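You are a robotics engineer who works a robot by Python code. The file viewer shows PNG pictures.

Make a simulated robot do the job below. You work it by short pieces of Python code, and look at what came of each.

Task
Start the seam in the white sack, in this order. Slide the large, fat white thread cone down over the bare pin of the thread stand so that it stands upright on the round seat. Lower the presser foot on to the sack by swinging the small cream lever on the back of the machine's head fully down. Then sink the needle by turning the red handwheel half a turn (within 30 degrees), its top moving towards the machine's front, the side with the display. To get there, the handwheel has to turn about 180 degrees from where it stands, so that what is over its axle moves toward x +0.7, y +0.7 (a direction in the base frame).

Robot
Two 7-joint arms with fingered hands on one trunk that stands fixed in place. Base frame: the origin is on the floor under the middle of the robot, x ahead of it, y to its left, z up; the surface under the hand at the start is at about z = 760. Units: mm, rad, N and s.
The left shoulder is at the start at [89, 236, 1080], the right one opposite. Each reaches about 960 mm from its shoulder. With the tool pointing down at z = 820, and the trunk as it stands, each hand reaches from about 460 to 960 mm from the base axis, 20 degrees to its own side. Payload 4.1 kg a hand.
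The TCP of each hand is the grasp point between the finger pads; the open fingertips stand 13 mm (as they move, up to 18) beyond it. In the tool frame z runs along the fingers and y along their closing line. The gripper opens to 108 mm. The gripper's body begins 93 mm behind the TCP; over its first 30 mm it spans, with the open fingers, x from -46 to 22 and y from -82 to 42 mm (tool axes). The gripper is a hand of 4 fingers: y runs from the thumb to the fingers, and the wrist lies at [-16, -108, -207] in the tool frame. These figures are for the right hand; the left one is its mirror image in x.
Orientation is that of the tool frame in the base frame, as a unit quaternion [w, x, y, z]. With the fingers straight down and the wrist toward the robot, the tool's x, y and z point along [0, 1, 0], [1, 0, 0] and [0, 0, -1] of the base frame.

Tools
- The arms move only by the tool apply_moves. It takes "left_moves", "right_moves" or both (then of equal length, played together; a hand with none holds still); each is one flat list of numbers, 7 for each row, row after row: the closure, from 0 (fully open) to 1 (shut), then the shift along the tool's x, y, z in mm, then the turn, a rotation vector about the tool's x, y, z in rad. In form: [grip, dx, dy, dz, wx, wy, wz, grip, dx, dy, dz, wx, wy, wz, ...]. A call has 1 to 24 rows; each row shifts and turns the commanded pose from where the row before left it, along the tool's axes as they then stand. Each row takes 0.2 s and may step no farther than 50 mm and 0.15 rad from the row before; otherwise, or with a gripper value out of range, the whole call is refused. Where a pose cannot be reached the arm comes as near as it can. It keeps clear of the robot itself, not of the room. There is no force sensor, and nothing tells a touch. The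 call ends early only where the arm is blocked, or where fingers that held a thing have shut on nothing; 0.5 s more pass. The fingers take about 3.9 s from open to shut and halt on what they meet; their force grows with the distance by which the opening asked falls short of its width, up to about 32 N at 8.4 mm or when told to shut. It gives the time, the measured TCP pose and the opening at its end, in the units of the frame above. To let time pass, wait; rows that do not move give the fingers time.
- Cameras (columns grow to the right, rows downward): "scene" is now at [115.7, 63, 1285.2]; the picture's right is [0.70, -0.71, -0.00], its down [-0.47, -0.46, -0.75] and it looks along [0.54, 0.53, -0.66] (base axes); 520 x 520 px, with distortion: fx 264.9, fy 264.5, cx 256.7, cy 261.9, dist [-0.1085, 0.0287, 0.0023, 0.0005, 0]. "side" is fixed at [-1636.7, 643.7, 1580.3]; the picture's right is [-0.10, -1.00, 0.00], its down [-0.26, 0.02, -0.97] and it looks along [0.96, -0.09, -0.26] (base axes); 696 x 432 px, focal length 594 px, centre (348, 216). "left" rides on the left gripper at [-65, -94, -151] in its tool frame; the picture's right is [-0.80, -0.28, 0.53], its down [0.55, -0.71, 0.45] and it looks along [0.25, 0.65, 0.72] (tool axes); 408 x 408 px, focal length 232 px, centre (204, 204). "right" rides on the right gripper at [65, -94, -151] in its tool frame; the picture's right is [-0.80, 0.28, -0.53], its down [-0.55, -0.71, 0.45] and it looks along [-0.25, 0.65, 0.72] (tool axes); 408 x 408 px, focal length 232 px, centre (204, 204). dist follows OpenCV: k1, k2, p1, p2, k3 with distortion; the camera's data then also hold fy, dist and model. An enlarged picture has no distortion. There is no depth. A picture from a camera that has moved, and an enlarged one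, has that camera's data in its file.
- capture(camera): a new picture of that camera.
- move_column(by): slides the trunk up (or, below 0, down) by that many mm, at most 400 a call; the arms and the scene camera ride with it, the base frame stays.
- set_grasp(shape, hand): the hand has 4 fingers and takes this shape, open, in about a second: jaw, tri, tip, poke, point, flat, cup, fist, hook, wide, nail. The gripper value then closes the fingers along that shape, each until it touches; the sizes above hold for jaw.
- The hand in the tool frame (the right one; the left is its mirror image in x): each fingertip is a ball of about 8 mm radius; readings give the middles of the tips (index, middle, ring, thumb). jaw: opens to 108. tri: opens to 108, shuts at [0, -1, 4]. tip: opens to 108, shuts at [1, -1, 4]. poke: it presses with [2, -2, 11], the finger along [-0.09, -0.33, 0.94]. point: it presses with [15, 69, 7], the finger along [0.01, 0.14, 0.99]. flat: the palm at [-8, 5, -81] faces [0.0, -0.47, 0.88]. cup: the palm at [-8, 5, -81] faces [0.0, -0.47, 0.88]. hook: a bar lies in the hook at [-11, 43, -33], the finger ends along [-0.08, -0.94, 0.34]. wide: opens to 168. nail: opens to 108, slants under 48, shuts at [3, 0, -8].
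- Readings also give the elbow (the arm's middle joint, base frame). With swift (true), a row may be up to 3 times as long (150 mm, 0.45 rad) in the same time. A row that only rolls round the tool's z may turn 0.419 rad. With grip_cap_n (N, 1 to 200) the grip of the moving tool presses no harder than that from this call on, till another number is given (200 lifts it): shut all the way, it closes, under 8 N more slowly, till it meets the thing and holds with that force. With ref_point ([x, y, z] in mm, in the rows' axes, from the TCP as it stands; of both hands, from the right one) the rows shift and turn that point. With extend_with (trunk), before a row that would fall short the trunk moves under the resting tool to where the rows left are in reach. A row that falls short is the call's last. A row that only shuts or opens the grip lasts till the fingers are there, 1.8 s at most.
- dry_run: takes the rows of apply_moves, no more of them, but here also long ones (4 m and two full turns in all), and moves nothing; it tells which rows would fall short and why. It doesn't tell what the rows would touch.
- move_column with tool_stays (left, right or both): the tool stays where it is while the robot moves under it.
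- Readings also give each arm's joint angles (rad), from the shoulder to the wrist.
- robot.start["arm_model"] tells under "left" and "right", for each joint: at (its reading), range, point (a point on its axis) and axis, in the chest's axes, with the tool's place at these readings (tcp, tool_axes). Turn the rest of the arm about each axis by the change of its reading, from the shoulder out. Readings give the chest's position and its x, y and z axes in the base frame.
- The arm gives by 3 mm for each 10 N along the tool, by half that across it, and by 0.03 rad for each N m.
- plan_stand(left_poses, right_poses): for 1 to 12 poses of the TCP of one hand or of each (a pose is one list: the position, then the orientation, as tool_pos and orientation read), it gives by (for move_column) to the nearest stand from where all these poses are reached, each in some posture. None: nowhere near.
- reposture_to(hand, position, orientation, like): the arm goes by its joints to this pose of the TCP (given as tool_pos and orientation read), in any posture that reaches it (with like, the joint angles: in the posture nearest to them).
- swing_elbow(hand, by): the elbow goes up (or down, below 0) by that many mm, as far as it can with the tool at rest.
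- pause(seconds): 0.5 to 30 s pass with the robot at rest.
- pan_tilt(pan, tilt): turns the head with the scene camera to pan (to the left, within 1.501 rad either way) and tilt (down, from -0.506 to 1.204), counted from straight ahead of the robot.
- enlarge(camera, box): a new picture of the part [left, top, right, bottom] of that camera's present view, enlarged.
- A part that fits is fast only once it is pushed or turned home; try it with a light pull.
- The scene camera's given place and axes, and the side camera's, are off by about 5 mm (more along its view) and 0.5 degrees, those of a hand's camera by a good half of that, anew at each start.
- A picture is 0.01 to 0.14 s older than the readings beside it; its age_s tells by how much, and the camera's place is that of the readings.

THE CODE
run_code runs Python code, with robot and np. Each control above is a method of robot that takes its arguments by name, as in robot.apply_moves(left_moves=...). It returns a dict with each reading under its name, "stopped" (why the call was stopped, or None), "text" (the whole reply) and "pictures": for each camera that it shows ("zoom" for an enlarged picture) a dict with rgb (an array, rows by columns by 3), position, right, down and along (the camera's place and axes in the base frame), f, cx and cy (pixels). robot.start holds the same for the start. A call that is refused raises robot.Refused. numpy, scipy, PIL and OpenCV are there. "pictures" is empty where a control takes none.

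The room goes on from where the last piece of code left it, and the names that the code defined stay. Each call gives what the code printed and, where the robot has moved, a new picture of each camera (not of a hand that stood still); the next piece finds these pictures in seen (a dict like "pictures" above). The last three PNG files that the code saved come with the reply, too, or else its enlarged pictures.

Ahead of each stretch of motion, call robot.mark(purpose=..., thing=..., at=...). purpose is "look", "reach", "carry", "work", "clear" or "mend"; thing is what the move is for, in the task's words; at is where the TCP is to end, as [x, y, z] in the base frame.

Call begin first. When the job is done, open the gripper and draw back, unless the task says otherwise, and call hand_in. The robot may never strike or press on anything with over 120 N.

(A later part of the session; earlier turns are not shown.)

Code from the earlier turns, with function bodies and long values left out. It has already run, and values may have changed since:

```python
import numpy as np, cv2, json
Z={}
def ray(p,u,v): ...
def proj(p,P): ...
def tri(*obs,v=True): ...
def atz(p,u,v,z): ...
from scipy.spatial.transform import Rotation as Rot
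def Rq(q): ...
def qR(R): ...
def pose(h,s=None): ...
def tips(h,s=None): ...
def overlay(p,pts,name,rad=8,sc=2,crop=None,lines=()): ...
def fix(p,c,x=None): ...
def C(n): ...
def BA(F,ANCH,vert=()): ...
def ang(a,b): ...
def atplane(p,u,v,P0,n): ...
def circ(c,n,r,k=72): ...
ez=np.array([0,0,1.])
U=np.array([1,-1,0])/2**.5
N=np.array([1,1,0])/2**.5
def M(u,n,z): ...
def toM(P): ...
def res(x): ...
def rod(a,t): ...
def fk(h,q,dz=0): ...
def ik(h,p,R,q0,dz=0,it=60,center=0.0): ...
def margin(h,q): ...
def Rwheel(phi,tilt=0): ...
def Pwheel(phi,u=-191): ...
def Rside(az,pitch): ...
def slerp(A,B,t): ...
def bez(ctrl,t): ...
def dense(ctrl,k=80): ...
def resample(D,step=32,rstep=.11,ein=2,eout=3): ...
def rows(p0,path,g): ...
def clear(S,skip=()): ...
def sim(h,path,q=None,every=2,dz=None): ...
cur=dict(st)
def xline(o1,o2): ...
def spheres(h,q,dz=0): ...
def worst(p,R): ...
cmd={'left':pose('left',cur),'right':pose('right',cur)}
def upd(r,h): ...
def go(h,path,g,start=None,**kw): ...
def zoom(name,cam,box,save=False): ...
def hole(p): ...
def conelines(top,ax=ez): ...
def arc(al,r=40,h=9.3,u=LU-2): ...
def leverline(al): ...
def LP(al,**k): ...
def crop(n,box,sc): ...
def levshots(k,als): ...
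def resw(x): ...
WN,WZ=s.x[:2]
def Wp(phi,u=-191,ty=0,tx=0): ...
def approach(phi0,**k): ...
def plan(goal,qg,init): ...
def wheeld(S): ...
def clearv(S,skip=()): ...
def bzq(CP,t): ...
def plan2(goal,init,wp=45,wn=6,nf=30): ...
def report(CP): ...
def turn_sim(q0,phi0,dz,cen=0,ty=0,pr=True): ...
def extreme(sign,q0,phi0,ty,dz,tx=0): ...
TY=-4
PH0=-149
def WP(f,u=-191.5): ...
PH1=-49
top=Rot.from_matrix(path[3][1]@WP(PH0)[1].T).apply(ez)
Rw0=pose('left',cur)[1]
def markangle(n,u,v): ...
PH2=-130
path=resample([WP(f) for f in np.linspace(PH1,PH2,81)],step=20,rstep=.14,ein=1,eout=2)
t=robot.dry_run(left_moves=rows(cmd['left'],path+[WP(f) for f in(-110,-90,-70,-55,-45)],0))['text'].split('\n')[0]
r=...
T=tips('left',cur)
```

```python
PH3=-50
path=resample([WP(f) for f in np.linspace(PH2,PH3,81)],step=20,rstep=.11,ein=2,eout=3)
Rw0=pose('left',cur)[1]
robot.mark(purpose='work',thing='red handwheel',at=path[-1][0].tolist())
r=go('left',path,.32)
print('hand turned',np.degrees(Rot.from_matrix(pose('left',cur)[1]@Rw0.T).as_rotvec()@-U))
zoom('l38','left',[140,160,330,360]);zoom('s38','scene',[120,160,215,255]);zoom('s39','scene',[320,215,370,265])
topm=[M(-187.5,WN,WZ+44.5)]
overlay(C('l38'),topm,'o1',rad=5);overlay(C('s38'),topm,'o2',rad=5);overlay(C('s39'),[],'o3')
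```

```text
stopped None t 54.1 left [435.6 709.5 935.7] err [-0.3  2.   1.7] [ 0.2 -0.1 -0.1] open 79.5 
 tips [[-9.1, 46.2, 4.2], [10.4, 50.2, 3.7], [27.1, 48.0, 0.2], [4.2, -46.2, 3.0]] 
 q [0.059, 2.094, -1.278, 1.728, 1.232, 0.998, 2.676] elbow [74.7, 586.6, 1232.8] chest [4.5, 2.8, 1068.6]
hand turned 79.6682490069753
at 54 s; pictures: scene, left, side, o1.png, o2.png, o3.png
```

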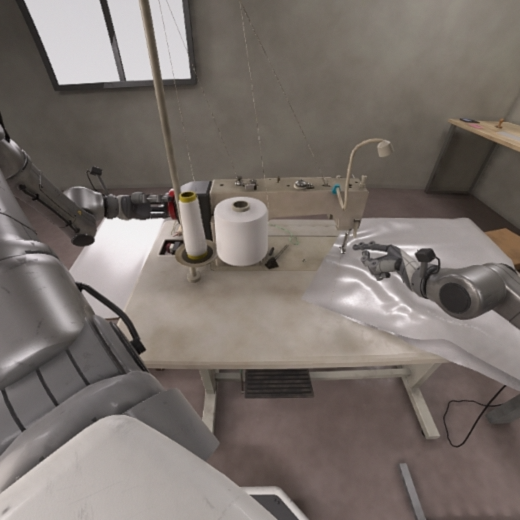

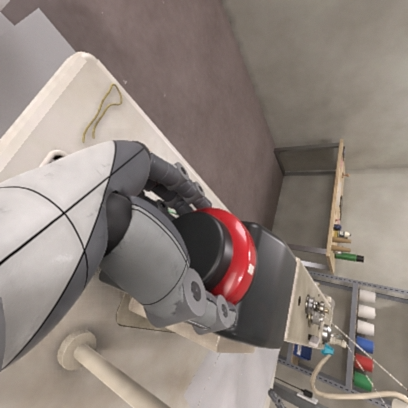

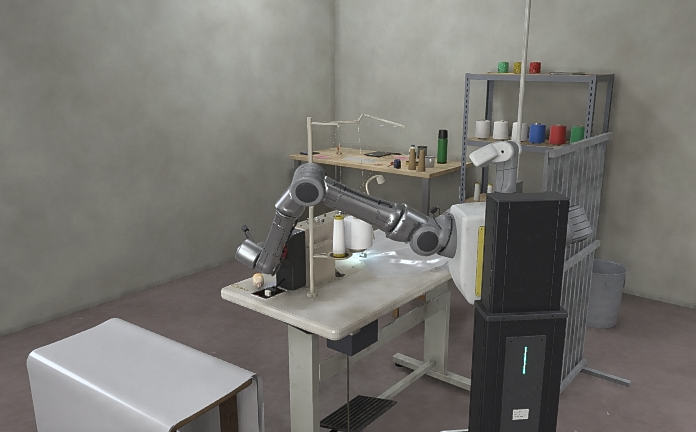

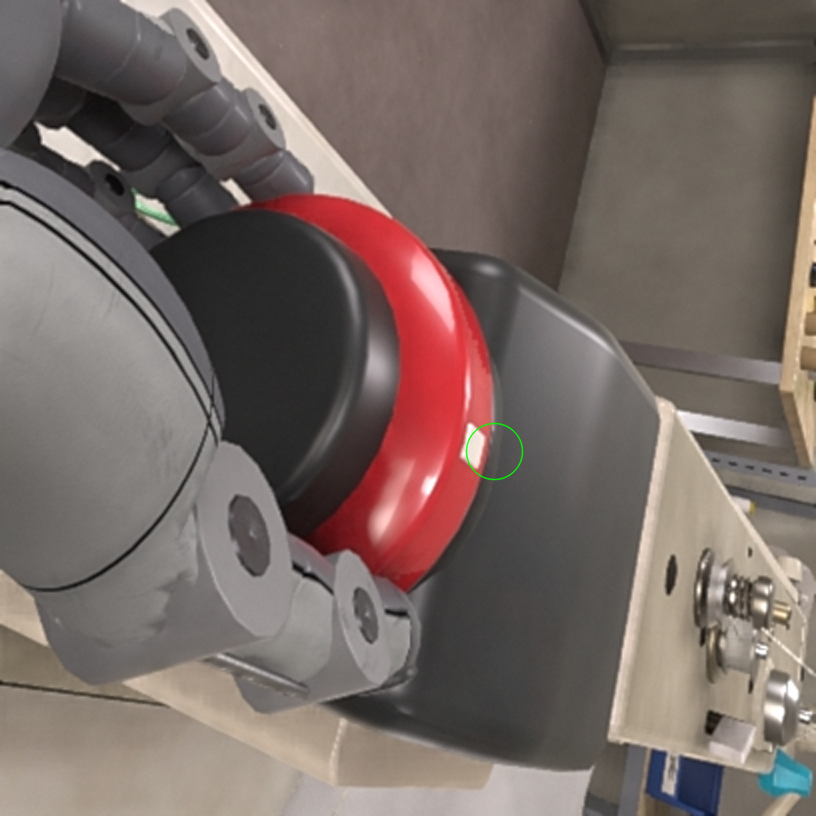

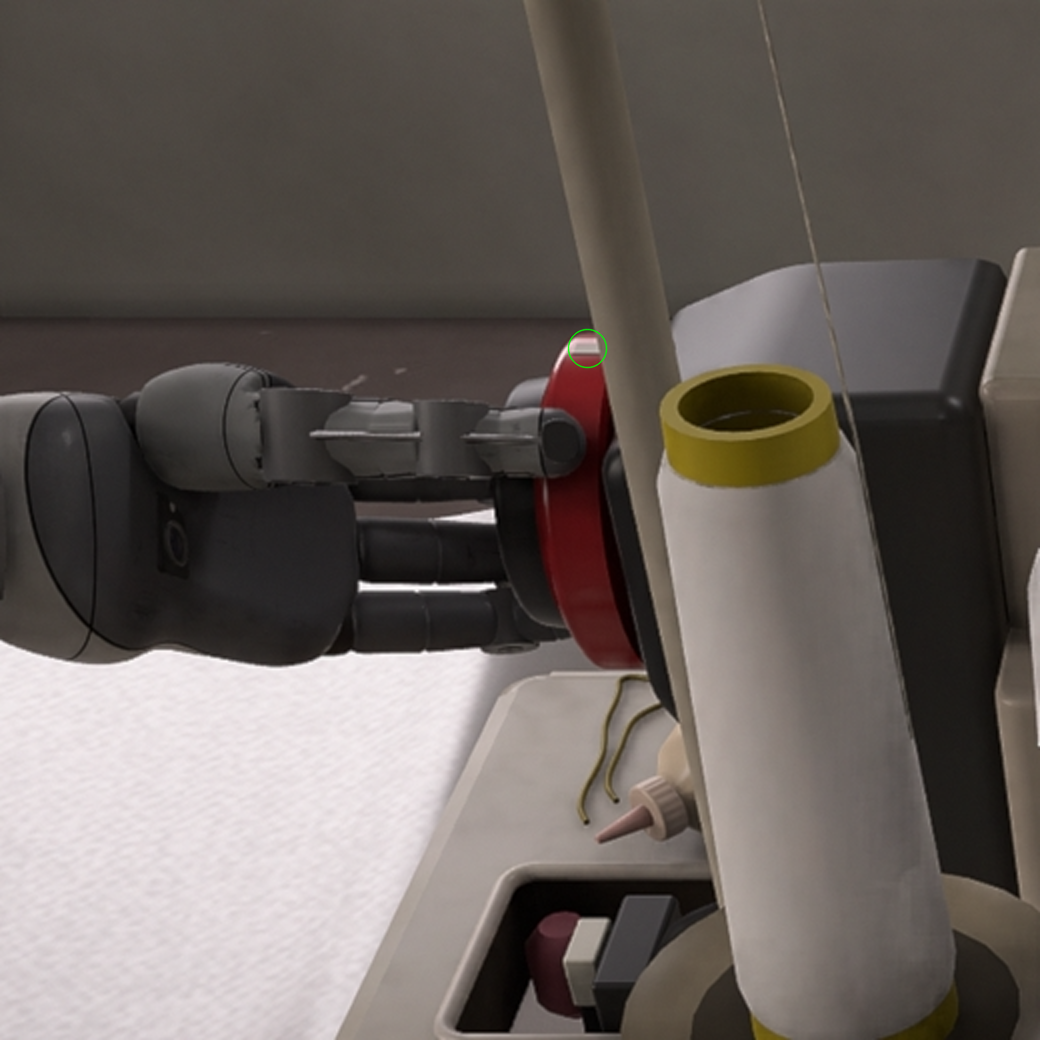

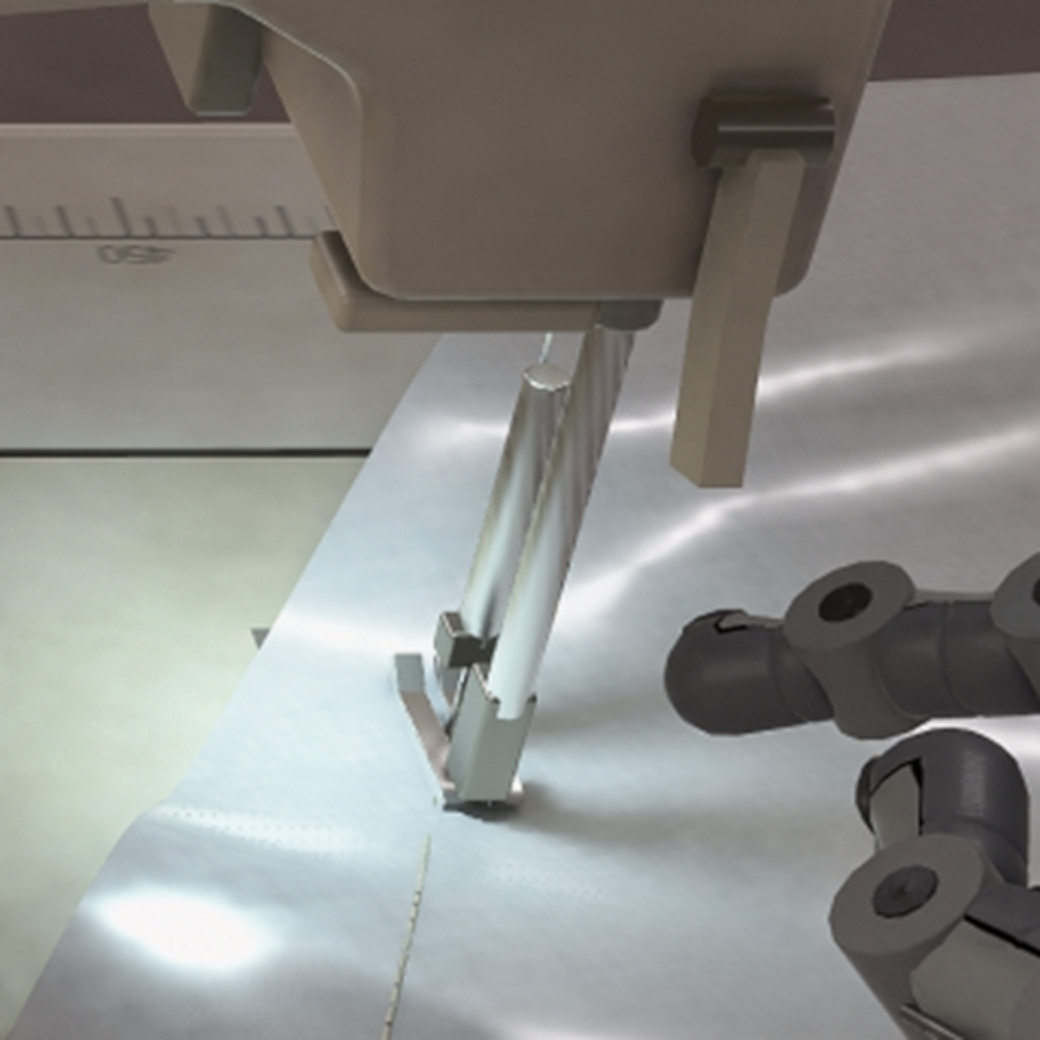

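```python
a0=cmd['left'];end=(a0[0]-U*115,a0[1])
path=resample(dense([a0,end]),step=24,ein=2,eout=2)
t=robot.dry_run(left_moves=rows(a0,[a0]+path,0))['text'].split('\n')[0];print(t)
if t.startswith('every'):
    robot.mark(purpose='clear',thing='red handwheel',at=end[0].tolist())
    r=go('left',[a0]+path,0)
zoom('s40','scene',[145,150,400,300]);zoom('d40','side',[240,195,410,310]);zoom('s41','scene',[320,215,370,265])
overlay(C('s40'),topm,'o1',rad=6);overlay(C('d40'),[],'o2');overlay(C('s41'),[],'o3')
print(cur['right_opening'],cur['left_opening'])
```

```text
every row is in reach
stopped None t 57.6 left [354.  788.3 935.9] err [-0.6 -0.5  1.9] [ 0.4 -0.  -0.2] open 104.1 
 tips [[-9.4, 61.4, 4.4], [9.9, 62.5, 4.2], [27.0, 62.2, -0.2], [7.5, -61.2, 1.8]] 
 q [-0.047, 2.011, -1.422, 1.414, 1.173, 1.311, 2.81] elbow [74.6, 599.6, 1201.3] chest [2.3, 3.8, 1068.9]
103.9 104.1
at 58 s; pictures: scene, left, side, o1.png, o2.png, o3.png
```

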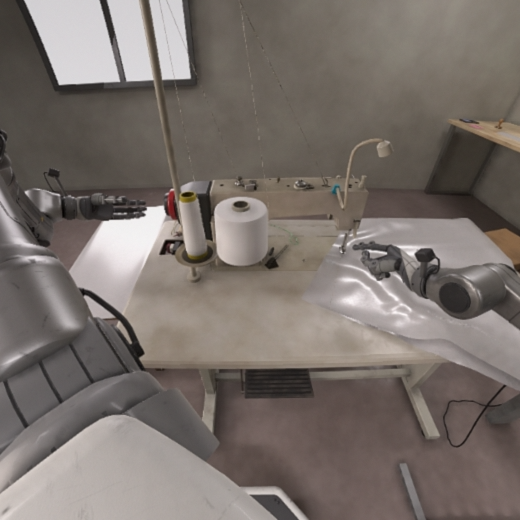

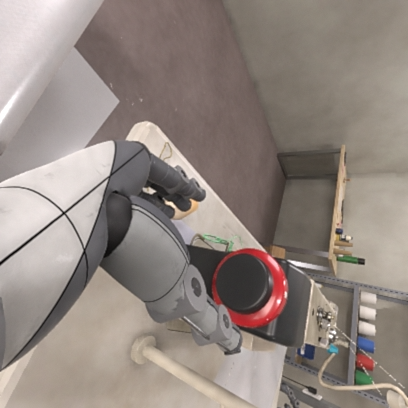

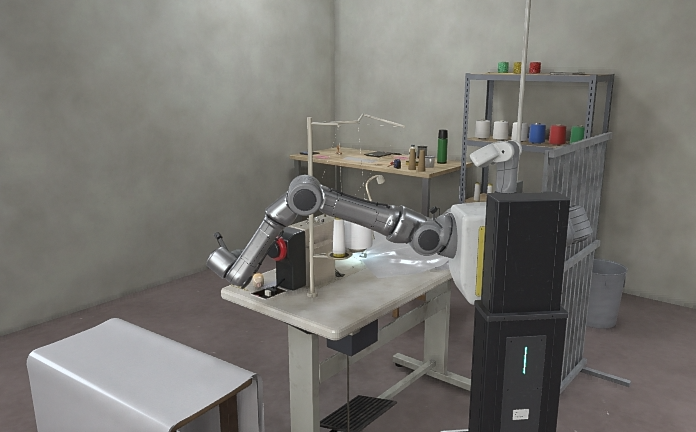

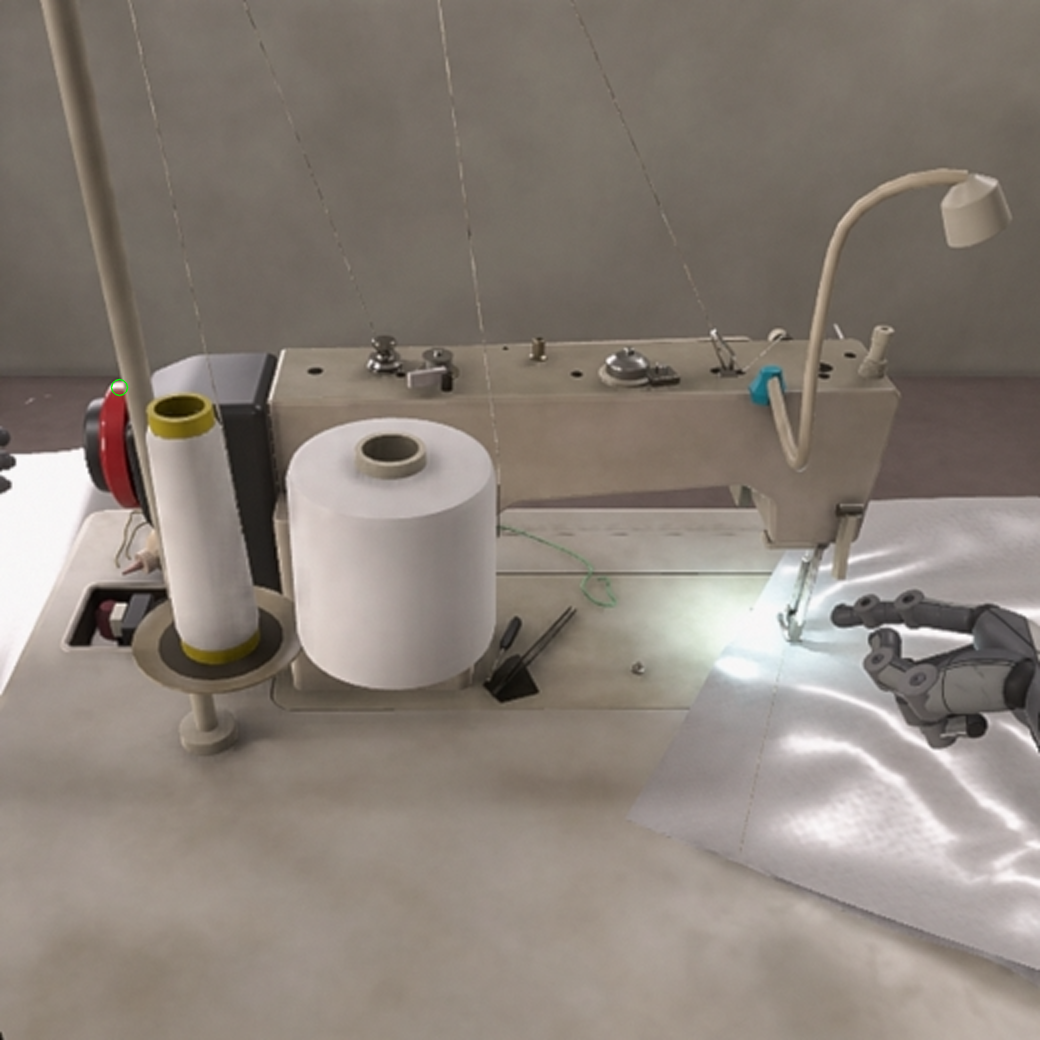

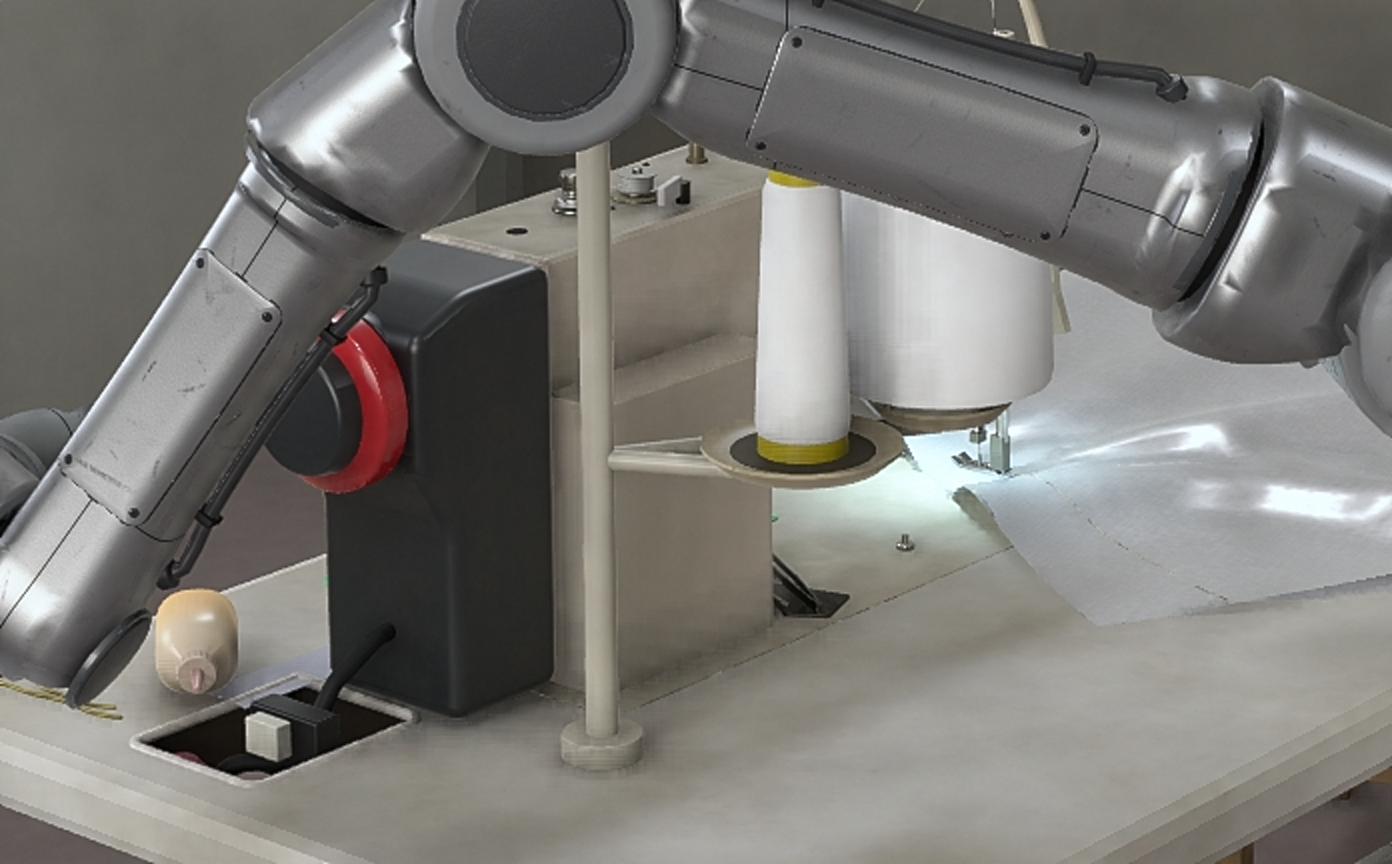

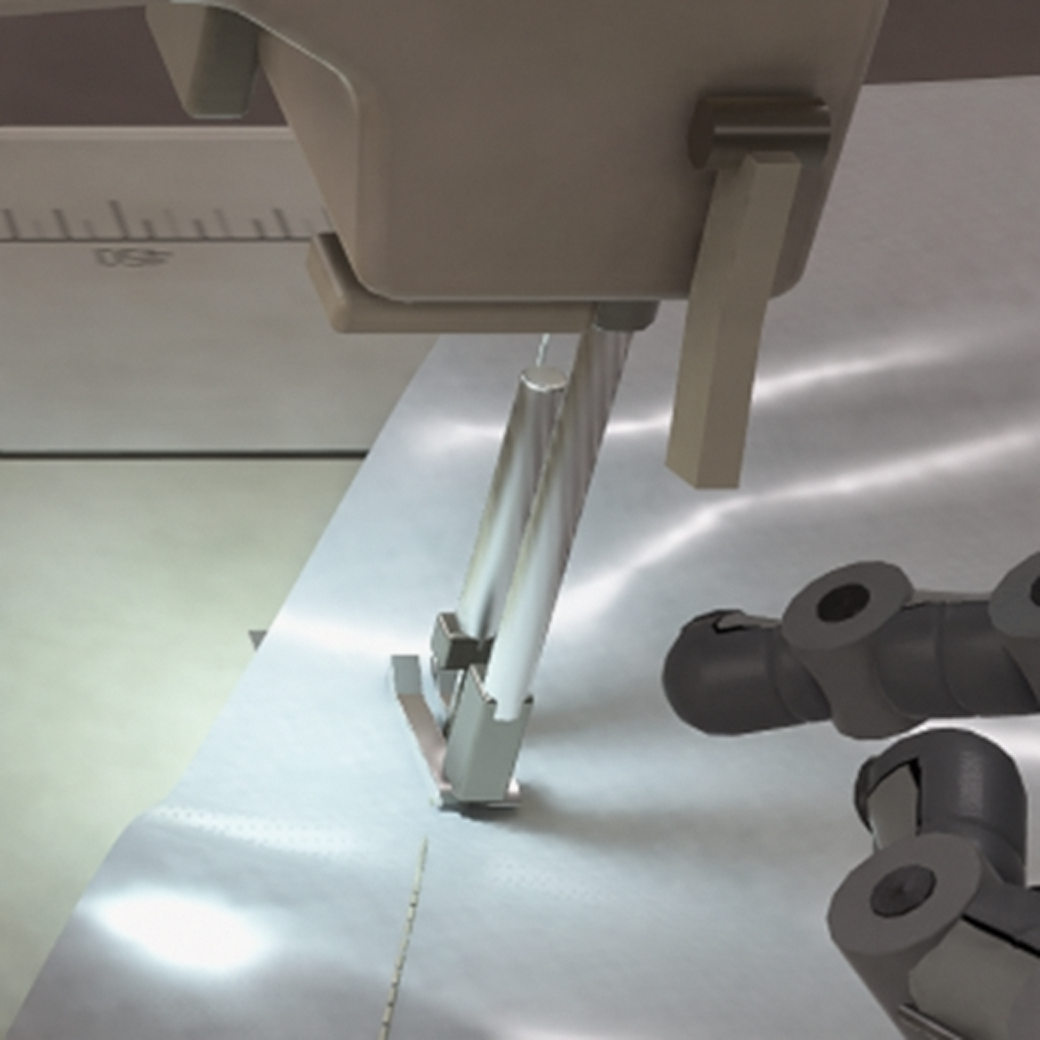

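Request:
hand_in()

```text
Handed in.
```

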